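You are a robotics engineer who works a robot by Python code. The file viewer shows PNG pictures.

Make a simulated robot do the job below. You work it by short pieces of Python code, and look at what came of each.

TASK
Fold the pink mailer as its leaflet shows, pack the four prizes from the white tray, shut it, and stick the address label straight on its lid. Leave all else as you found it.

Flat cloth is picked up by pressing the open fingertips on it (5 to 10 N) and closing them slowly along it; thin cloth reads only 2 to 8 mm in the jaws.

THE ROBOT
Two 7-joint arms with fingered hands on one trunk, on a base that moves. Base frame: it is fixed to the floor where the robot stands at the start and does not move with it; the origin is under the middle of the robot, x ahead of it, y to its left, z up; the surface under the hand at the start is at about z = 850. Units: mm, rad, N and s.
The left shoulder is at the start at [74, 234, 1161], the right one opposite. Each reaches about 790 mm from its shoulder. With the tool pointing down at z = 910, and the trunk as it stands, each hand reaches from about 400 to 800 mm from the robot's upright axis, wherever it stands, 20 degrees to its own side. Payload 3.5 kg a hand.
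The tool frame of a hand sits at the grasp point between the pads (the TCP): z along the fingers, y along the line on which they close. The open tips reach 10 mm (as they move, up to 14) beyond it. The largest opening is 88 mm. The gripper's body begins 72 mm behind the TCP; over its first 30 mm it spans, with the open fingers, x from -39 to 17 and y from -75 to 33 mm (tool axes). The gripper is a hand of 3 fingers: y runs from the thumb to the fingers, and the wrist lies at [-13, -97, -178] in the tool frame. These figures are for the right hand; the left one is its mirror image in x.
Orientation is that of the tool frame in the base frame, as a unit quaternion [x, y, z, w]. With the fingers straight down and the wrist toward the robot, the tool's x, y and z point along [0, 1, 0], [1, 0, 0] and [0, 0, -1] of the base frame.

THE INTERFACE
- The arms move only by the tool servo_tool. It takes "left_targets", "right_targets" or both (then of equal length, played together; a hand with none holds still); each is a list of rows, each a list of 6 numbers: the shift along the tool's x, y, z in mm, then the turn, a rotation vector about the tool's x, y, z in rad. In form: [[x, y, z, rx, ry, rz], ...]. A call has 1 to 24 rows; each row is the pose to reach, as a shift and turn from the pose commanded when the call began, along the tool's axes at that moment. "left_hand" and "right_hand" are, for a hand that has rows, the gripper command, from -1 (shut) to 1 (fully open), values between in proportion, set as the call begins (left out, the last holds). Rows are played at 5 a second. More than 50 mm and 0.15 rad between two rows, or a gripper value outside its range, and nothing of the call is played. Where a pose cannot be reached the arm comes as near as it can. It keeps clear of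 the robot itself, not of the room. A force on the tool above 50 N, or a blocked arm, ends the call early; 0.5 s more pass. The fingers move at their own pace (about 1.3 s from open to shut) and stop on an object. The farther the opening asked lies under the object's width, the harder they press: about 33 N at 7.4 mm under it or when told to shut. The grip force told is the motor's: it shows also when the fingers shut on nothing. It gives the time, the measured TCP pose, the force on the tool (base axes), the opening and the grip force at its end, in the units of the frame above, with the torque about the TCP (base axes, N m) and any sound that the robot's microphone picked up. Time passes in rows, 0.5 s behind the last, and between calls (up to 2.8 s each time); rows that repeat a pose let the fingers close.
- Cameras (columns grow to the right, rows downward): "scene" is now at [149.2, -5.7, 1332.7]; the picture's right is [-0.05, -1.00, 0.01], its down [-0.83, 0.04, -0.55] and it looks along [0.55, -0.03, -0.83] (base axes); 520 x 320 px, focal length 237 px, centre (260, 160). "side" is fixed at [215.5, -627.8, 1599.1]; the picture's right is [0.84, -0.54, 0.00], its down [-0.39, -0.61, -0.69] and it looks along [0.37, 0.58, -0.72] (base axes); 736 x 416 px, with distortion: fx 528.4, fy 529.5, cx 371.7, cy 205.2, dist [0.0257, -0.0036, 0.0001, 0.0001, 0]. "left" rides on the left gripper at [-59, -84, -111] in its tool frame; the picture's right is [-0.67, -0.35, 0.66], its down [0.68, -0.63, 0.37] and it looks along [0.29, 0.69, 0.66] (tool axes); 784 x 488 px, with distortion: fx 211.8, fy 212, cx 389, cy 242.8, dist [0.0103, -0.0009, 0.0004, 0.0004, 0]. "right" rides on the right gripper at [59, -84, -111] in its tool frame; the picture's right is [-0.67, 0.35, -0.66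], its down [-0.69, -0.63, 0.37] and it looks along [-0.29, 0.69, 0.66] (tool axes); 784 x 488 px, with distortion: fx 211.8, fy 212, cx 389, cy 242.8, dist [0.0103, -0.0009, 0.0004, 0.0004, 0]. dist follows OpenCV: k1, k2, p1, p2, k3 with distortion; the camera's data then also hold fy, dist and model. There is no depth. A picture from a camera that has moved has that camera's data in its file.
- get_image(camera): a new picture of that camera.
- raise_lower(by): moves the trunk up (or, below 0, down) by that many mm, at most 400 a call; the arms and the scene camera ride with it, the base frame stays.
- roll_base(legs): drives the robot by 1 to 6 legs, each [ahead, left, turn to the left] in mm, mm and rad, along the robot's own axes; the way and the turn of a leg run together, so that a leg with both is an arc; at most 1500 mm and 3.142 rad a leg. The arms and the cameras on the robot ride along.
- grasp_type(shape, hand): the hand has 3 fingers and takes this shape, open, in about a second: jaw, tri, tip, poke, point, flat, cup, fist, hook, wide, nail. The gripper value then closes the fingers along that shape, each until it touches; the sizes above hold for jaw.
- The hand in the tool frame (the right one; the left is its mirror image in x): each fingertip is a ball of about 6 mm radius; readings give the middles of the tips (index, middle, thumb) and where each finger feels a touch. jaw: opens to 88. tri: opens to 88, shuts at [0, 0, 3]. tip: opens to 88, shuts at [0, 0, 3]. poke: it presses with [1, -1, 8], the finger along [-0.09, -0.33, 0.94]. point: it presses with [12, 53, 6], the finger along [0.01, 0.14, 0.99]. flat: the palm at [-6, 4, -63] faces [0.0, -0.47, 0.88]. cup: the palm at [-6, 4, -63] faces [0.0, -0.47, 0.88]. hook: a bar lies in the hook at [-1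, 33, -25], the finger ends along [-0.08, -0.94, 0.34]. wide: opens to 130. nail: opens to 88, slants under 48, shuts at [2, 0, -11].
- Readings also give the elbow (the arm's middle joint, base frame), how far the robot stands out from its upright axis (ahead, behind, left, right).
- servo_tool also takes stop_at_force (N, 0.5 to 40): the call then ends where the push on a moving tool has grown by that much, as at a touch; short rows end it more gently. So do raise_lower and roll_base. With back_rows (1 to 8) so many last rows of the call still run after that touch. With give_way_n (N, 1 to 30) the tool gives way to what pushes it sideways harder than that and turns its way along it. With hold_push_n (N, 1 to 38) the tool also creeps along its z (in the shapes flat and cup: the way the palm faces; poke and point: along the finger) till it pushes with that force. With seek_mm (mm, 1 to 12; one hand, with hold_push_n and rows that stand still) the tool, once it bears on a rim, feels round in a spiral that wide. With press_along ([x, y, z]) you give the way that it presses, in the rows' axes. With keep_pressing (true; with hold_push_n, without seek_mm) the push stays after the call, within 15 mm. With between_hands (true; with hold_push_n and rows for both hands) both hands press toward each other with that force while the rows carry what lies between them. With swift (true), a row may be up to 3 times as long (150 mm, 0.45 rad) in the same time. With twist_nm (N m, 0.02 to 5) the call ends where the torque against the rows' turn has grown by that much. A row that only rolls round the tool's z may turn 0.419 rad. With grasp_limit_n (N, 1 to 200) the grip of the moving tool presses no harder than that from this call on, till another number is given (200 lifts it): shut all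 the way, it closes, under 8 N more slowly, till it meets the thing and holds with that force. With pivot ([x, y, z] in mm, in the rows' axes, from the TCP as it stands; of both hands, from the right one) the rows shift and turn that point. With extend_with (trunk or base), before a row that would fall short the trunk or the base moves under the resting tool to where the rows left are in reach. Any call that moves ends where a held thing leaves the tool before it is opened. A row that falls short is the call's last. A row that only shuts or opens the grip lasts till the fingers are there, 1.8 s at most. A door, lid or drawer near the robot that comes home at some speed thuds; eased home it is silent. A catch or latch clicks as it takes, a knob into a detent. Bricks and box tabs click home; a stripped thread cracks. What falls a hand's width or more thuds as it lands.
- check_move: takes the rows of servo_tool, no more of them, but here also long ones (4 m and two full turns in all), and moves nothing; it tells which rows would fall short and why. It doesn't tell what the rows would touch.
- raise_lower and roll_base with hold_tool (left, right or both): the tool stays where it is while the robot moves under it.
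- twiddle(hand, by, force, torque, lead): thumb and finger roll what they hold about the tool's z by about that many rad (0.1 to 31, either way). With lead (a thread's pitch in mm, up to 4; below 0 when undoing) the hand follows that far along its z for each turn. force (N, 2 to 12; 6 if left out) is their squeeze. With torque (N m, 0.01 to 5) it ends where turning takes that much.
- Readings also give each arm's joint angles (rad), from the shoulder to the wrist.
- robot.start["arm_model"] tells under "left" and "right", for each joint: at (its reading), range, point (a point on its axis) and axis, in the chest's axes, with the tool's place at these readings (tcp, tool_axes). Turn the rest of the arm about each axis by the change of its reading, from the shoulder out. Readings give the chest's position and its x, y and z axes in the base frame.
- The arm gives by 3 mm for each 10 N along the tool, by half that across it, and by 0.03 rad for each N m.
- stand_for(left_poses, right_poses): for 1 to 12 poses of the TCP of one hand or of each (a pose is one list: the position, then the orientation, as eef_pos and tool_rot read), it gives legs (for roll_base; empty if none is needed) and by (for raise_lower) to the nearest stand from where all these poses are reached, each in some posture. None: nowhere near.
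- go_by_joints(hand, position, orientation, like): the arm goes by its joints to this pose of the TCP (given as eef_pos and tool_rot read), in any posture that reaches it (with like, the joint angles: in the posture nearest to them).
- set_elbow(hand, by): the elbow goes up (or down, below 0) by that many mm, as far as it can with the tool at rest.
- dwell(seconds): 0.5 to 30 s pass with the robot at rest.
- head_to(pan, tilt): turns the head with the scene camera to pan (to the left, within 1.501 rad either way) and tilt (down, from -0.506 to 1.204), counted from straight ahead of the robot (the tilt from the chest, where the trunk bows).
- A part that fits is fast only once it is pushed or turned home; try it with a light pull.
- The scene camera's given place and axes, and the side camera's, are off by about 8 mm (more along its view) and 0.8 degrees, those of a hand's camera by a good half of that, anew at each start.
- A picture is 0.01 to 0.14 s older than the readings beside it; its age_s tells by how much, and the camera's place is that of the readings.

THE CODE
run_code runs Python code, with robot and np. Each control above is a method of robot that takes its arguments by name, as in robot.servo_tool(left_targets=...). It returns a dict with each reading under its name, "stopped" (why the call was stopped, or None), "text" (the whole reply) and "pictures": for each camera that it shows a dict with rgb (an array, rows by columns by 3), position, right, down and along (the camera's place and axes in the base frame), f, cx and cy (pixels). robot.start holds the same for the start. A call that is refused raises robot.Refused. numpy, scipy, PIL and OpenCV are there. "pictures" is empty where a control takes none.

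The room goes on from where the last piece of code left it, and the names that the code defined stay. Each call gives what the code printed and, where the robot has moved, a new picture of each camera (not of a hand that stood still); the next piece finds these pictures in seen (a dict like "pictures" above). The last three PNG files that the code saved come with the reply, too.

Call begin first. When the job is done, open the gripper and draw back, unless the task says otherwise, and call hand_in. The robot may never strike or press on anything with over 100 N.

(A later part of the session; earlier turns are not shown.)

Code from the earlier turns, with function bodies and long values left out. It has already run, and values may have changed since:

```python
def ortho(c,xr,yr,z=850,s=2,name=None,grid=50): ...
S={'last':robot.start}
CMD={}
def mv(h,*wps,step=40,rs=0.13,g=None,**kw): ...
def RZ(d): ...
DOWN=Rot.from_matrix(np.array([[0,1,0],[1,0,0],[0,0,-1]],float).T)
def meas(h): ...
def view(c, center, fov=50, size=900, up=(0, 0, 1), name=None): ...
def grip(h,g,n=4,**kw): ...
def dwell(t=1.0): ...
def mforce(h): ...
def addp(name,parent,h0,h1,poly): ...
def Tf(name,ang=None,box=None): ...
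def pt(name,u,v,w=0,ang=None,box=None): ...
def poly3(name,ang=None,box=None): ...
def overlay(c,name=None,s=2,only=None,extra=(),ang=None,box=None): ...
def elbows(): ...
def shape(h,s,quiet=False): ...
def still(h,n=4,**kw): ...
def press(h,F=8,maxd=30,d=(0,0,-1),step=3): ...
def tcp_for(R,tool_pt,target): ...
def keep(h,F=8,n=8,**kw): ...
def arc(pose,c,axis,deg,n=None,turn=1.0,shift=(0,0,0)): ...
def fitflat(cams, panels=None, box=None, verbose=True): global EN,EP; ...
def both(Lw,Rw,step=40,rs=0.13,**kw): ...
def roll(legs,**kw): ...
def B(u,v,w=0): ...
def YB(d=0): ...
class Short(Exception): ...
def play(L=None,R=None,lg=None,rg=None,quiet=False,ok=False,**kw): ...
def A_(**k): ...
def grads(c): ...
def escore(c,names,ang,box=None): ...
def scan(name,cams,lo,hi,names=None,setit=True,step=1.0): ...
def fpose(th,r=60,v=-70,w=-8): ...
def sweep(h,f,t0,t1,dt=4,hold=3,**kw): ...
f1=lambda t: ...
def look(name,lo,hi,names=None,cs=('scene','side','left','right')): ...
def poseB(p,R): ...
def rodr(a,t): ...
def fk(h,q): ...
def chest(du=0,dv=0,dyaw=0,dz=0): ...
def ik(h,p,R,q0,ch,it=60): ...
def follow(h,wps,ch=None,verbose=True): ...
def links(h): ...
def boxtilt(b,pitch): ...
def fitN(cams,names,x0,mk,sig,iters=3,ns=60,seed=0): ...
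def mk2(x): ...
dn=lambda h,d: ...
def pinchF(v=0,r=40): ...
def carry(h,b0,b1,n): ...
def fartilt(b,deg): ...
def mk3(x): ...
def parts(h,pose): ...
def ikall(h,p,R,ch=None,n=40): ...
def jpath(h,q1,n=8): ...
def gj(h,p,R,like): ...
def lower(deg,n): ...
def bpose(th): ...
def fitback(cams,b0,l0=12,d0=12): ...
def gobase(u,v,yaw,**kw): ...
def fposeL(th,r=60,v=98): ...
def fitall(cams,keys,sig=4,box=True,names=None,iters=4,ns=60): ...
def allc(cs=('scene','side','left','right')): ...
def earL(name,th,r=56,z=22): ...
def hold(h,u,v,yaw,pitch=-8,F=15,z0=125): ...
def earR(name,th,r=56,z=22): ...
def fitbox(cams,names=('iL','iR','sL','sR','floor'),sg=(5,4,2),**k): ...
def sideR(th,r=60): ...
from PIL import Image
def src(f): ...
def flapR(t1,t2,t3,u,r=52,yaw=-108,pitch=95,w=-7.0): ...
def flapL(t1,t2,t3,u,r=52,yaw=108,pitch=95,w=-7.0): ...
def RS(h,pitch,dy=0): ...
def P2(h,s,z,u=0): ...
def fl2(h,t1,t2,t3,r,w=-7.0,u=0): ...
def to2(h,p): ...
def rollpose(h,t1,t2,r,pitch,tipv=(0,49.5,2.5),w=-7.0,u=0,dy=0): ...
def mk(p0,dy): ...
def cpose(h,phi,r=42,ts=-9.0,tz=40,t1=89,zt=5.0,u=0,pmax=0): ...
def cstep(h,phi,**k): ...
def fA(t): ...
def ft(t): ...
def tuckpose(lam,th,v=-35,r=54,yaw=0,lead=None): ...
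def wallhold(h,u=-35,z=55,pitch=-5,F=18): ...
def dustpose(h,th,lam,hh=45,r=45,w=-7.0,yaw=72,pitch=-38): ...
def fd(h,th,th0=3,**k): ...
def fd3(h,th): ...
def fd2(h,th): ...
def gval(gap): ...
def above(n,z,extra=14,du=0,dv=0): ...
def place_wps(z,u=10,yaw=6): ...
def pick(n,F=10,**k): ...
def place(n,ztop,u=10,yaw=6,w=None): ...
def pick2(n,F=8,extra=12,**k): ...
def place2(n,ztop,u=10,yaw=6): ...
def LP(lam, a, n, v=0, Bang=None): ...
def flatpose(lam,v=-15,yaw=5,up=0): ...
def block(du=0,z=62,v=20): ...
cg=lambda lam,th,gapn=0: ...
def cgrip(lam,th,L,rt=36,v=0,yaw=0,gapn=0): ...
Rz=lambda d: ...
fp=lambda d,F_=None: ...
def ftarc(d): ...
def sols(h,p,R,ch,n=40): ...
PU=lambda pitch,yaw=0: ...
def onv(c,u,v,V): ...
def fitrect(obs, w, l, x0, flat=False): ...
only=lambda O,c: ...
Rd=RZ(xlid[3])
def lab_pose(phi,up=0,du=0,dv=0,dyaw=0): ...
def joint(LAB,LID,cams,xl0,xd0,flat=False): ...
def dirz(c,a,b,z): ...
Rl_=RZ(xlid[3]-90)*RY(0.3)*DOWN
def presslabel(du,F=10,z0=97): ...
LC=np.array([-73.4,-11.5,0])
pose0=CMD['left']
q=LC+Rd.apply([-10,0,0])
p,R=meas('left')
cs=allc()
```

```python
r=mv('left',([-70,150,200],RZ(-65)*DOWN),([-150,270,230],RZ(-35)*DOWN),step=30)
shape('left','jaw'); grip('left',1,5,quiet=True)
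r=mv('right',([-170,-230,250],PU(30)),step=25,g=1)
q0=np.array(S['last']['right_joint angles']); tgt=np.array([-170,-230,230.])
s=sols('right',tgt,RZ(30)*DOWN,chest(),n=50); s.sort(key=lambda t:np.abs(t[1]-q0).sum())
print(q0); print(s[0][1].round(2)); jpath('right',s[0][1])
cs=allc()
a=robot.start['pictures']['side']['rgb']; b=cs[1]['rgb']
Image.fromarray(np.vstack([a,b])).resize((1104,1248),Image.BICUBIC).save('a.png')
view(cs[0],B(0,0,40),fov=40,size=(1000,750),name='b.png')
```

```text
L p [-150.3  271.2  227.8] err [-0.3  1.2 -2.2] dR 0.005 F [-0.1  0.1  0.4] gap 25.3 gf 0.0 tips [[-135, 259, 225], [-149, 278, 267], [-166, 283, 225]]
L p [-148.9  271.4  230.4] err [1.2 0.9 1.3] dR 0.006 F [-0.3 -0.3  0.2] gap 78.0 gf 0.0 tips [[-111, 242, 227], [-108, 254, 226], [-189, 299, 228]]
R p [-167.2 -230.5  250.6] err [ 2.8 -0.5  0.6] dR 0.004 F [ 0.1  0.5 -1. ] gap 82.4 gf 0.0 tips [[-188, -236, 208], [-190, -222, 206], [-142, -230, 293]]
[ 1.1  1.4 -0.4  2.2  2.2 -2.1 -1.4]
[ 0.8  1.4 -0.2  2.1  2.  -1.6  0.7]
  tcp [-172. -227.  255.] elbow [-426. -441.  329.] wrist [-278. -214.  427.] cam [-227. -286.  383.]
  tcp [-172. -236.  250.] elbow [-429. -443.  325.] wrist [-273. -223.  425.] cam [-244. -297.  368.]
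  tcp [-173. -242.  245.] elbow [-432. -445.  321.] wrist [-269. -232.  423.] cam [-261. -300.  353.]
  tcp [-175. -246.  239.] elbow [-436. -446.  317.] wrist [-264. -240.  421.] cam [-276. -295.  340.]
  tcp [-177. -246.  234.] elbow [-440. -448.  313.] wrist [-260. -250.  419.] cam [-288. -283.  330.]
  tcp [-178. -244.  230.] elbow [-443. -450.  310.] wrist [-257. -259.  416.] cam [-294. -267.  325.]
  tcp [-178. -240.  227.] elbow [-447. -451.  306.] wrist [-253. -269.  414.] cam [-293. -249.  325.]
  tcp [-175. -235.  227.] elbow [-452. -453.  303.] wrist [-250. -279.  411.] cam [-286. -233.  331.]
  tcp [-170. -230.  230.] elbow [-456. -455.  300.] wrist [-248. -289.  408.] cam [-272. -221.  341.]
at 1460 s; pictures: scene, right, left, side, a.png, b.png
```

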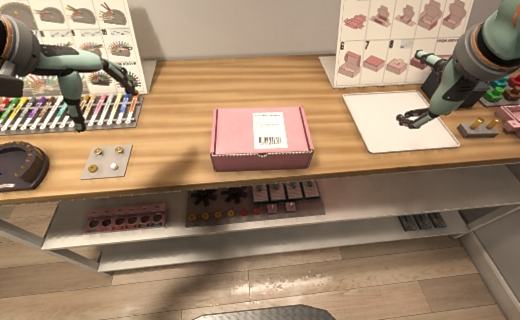

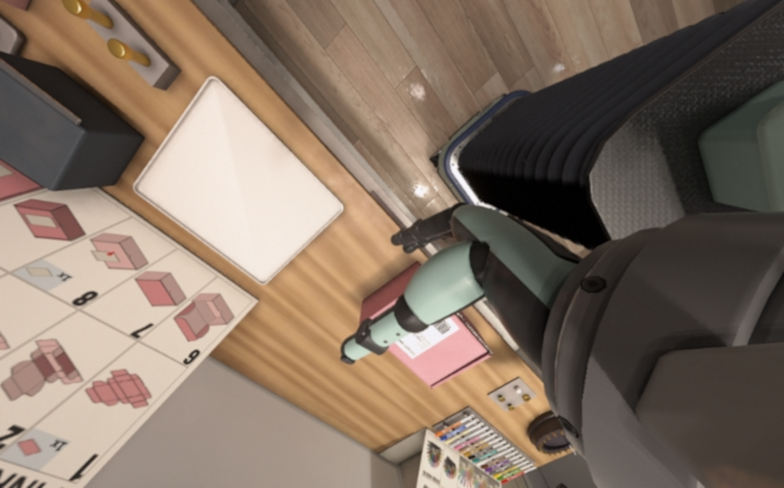

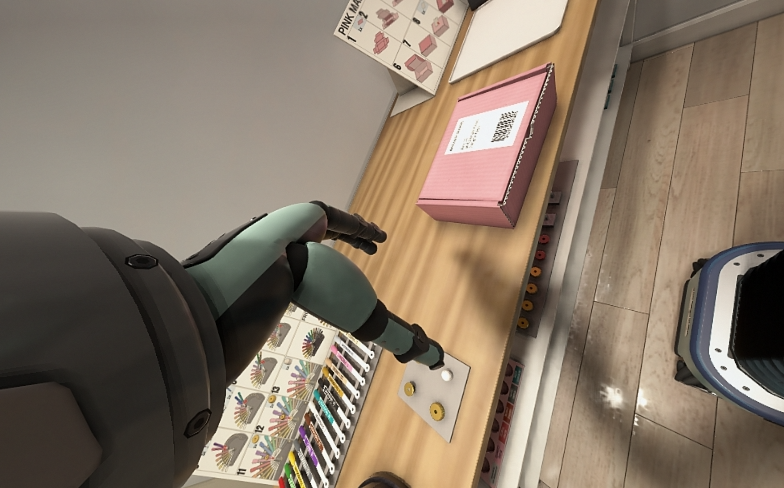

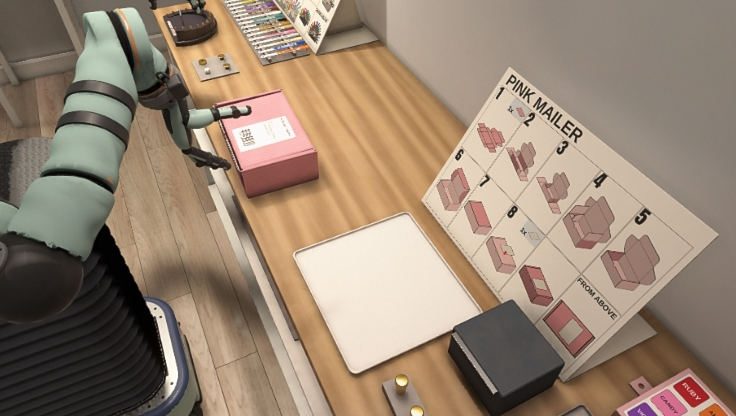

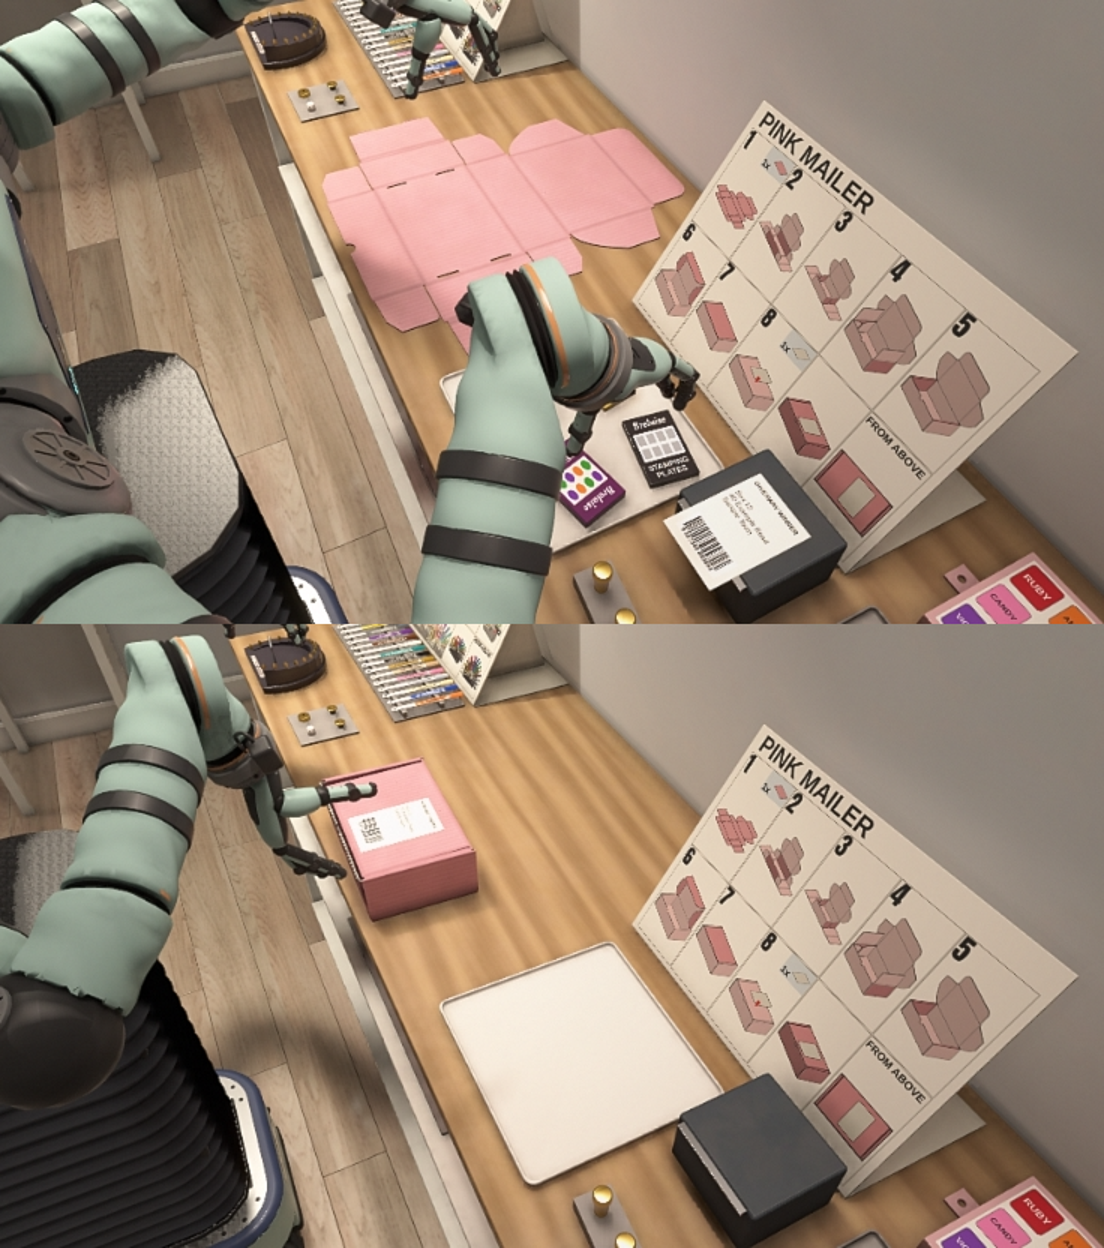

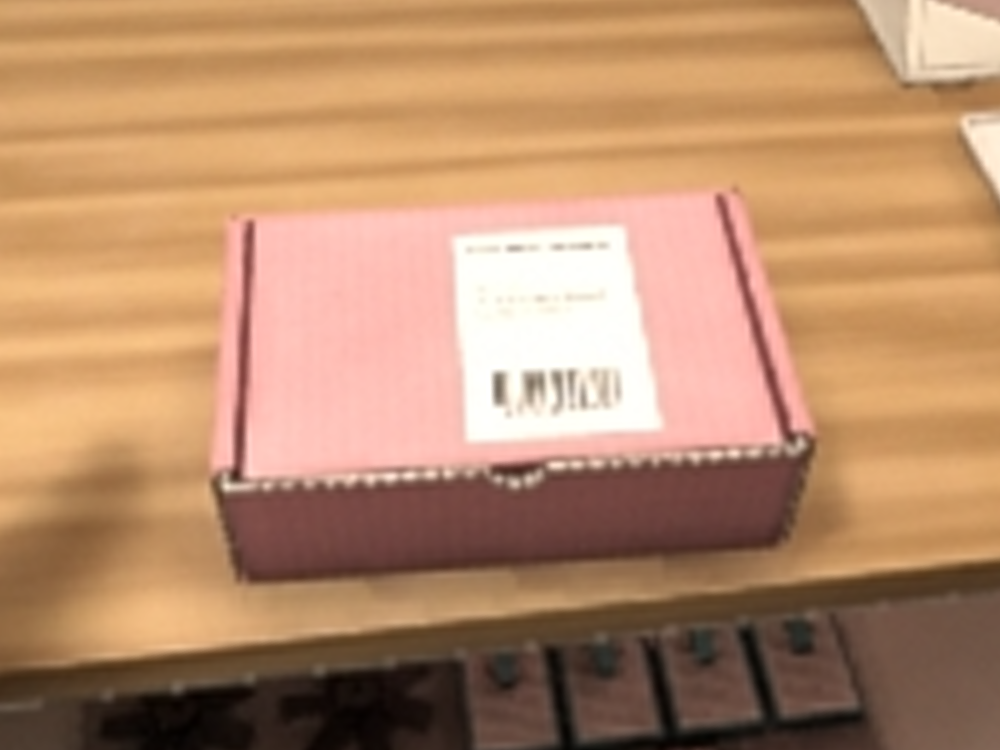

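```python
r=gj('right',tgt,RZ(30)*DOWN,s[0][1])
dwell(20)
cs=allc()
view(cs[3],B(0,0,40),fov=50,size=(1100,850),name='a.png')
view(cs[1],B(0,0,40),fov=18,size=(1000,850),name='b.png')
```

```text
R p [-170.7 -228.9  229.8] err [0. 0. 0.] dR 0.000 F [ 0.  -0.4  1. ] gap 82.4 gf 0.1 tips [[-133, -202, 227], [-123, -212, 227], [-213, -254, 229]]
elbows [-377.4  553.7  306. ] [-461.8 -457.   311. ] jL [1.1, 1.314, -0.497, 2.1, 1.953, -1.611, 0.908] jR [0.801, 1.499, -0.237, 2.072, 2.049, -1.525, 0.705]
at 1485 s; pictures: scene, right, side, a.png, b.png
```

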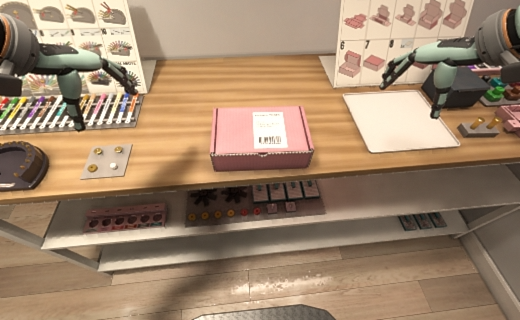

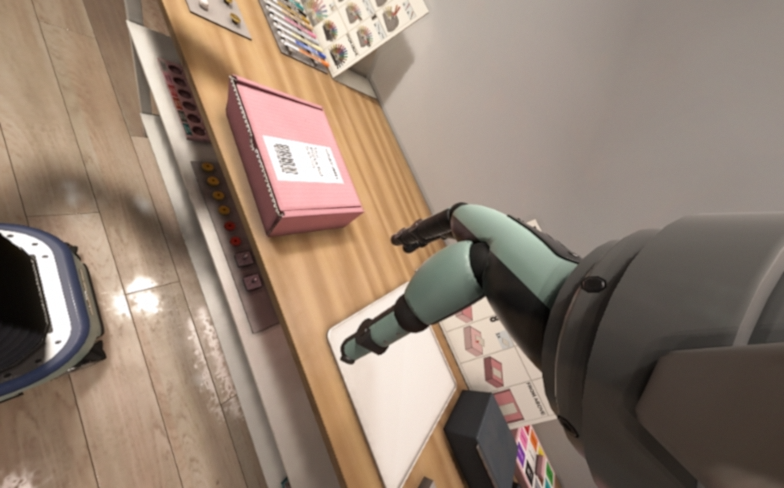

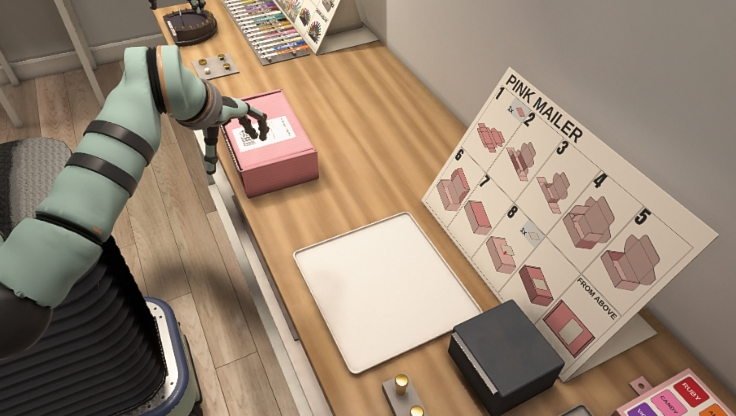

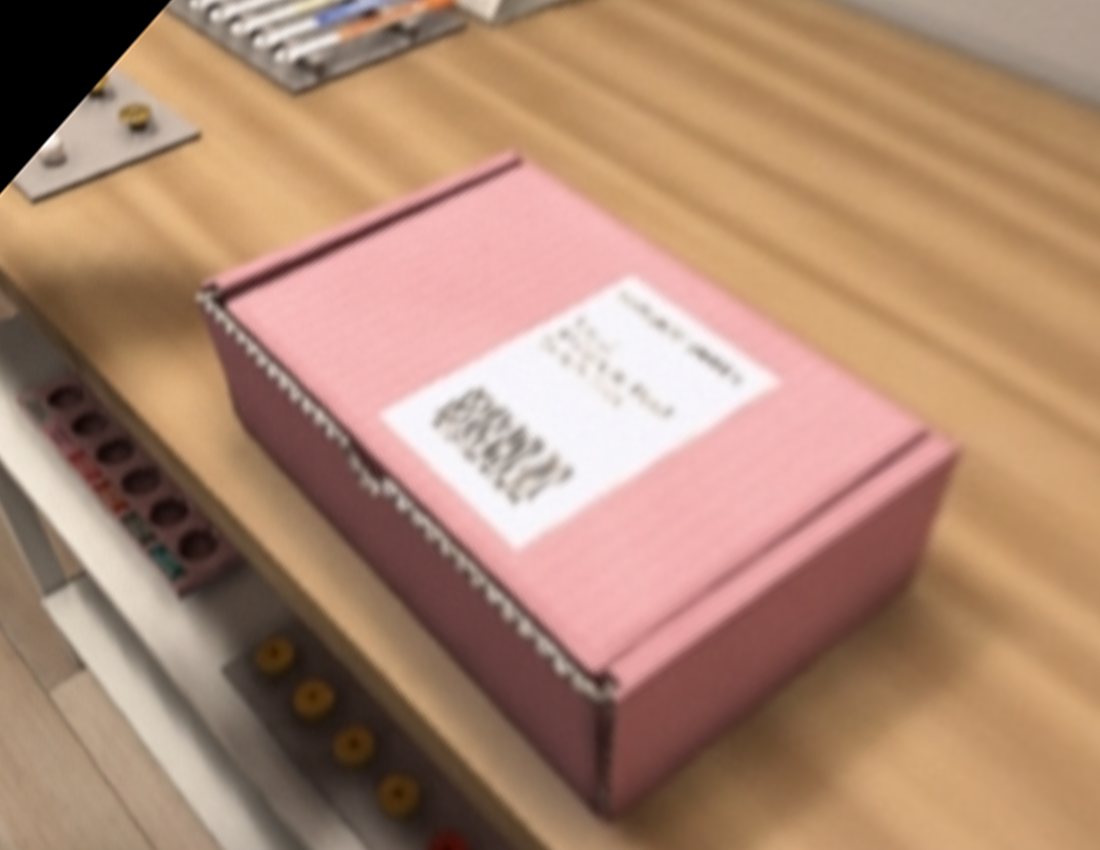

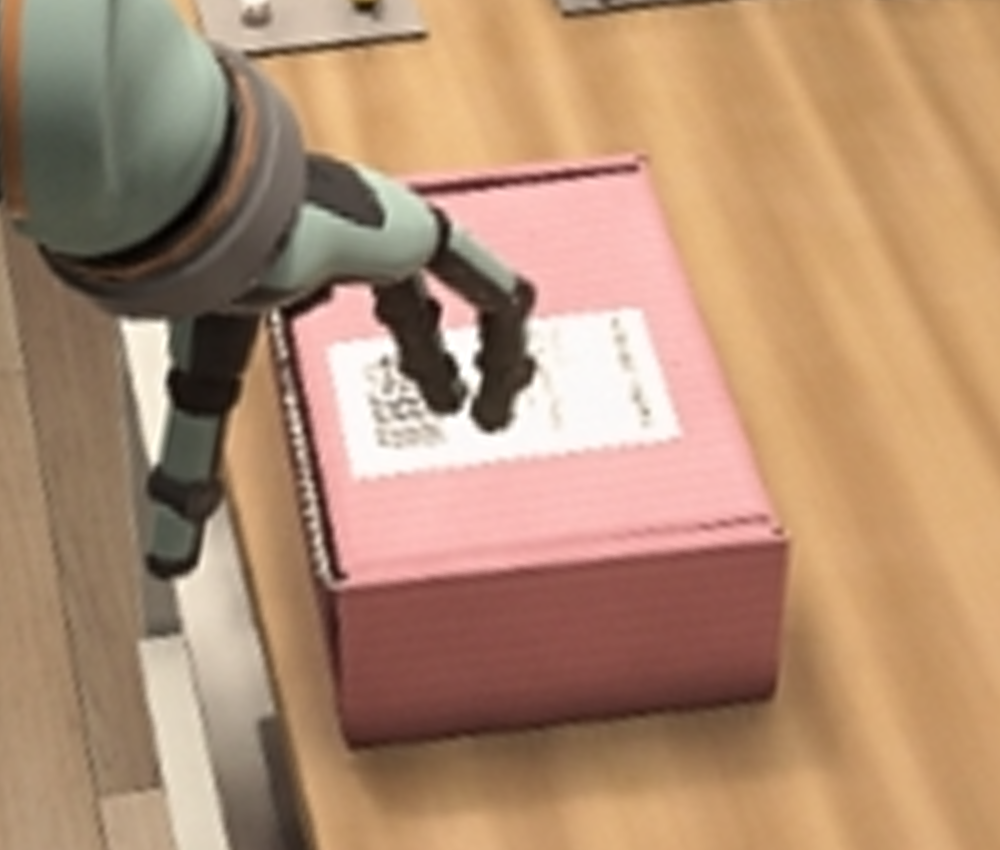

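Request:
hand_in()

```text
Handed in.
```

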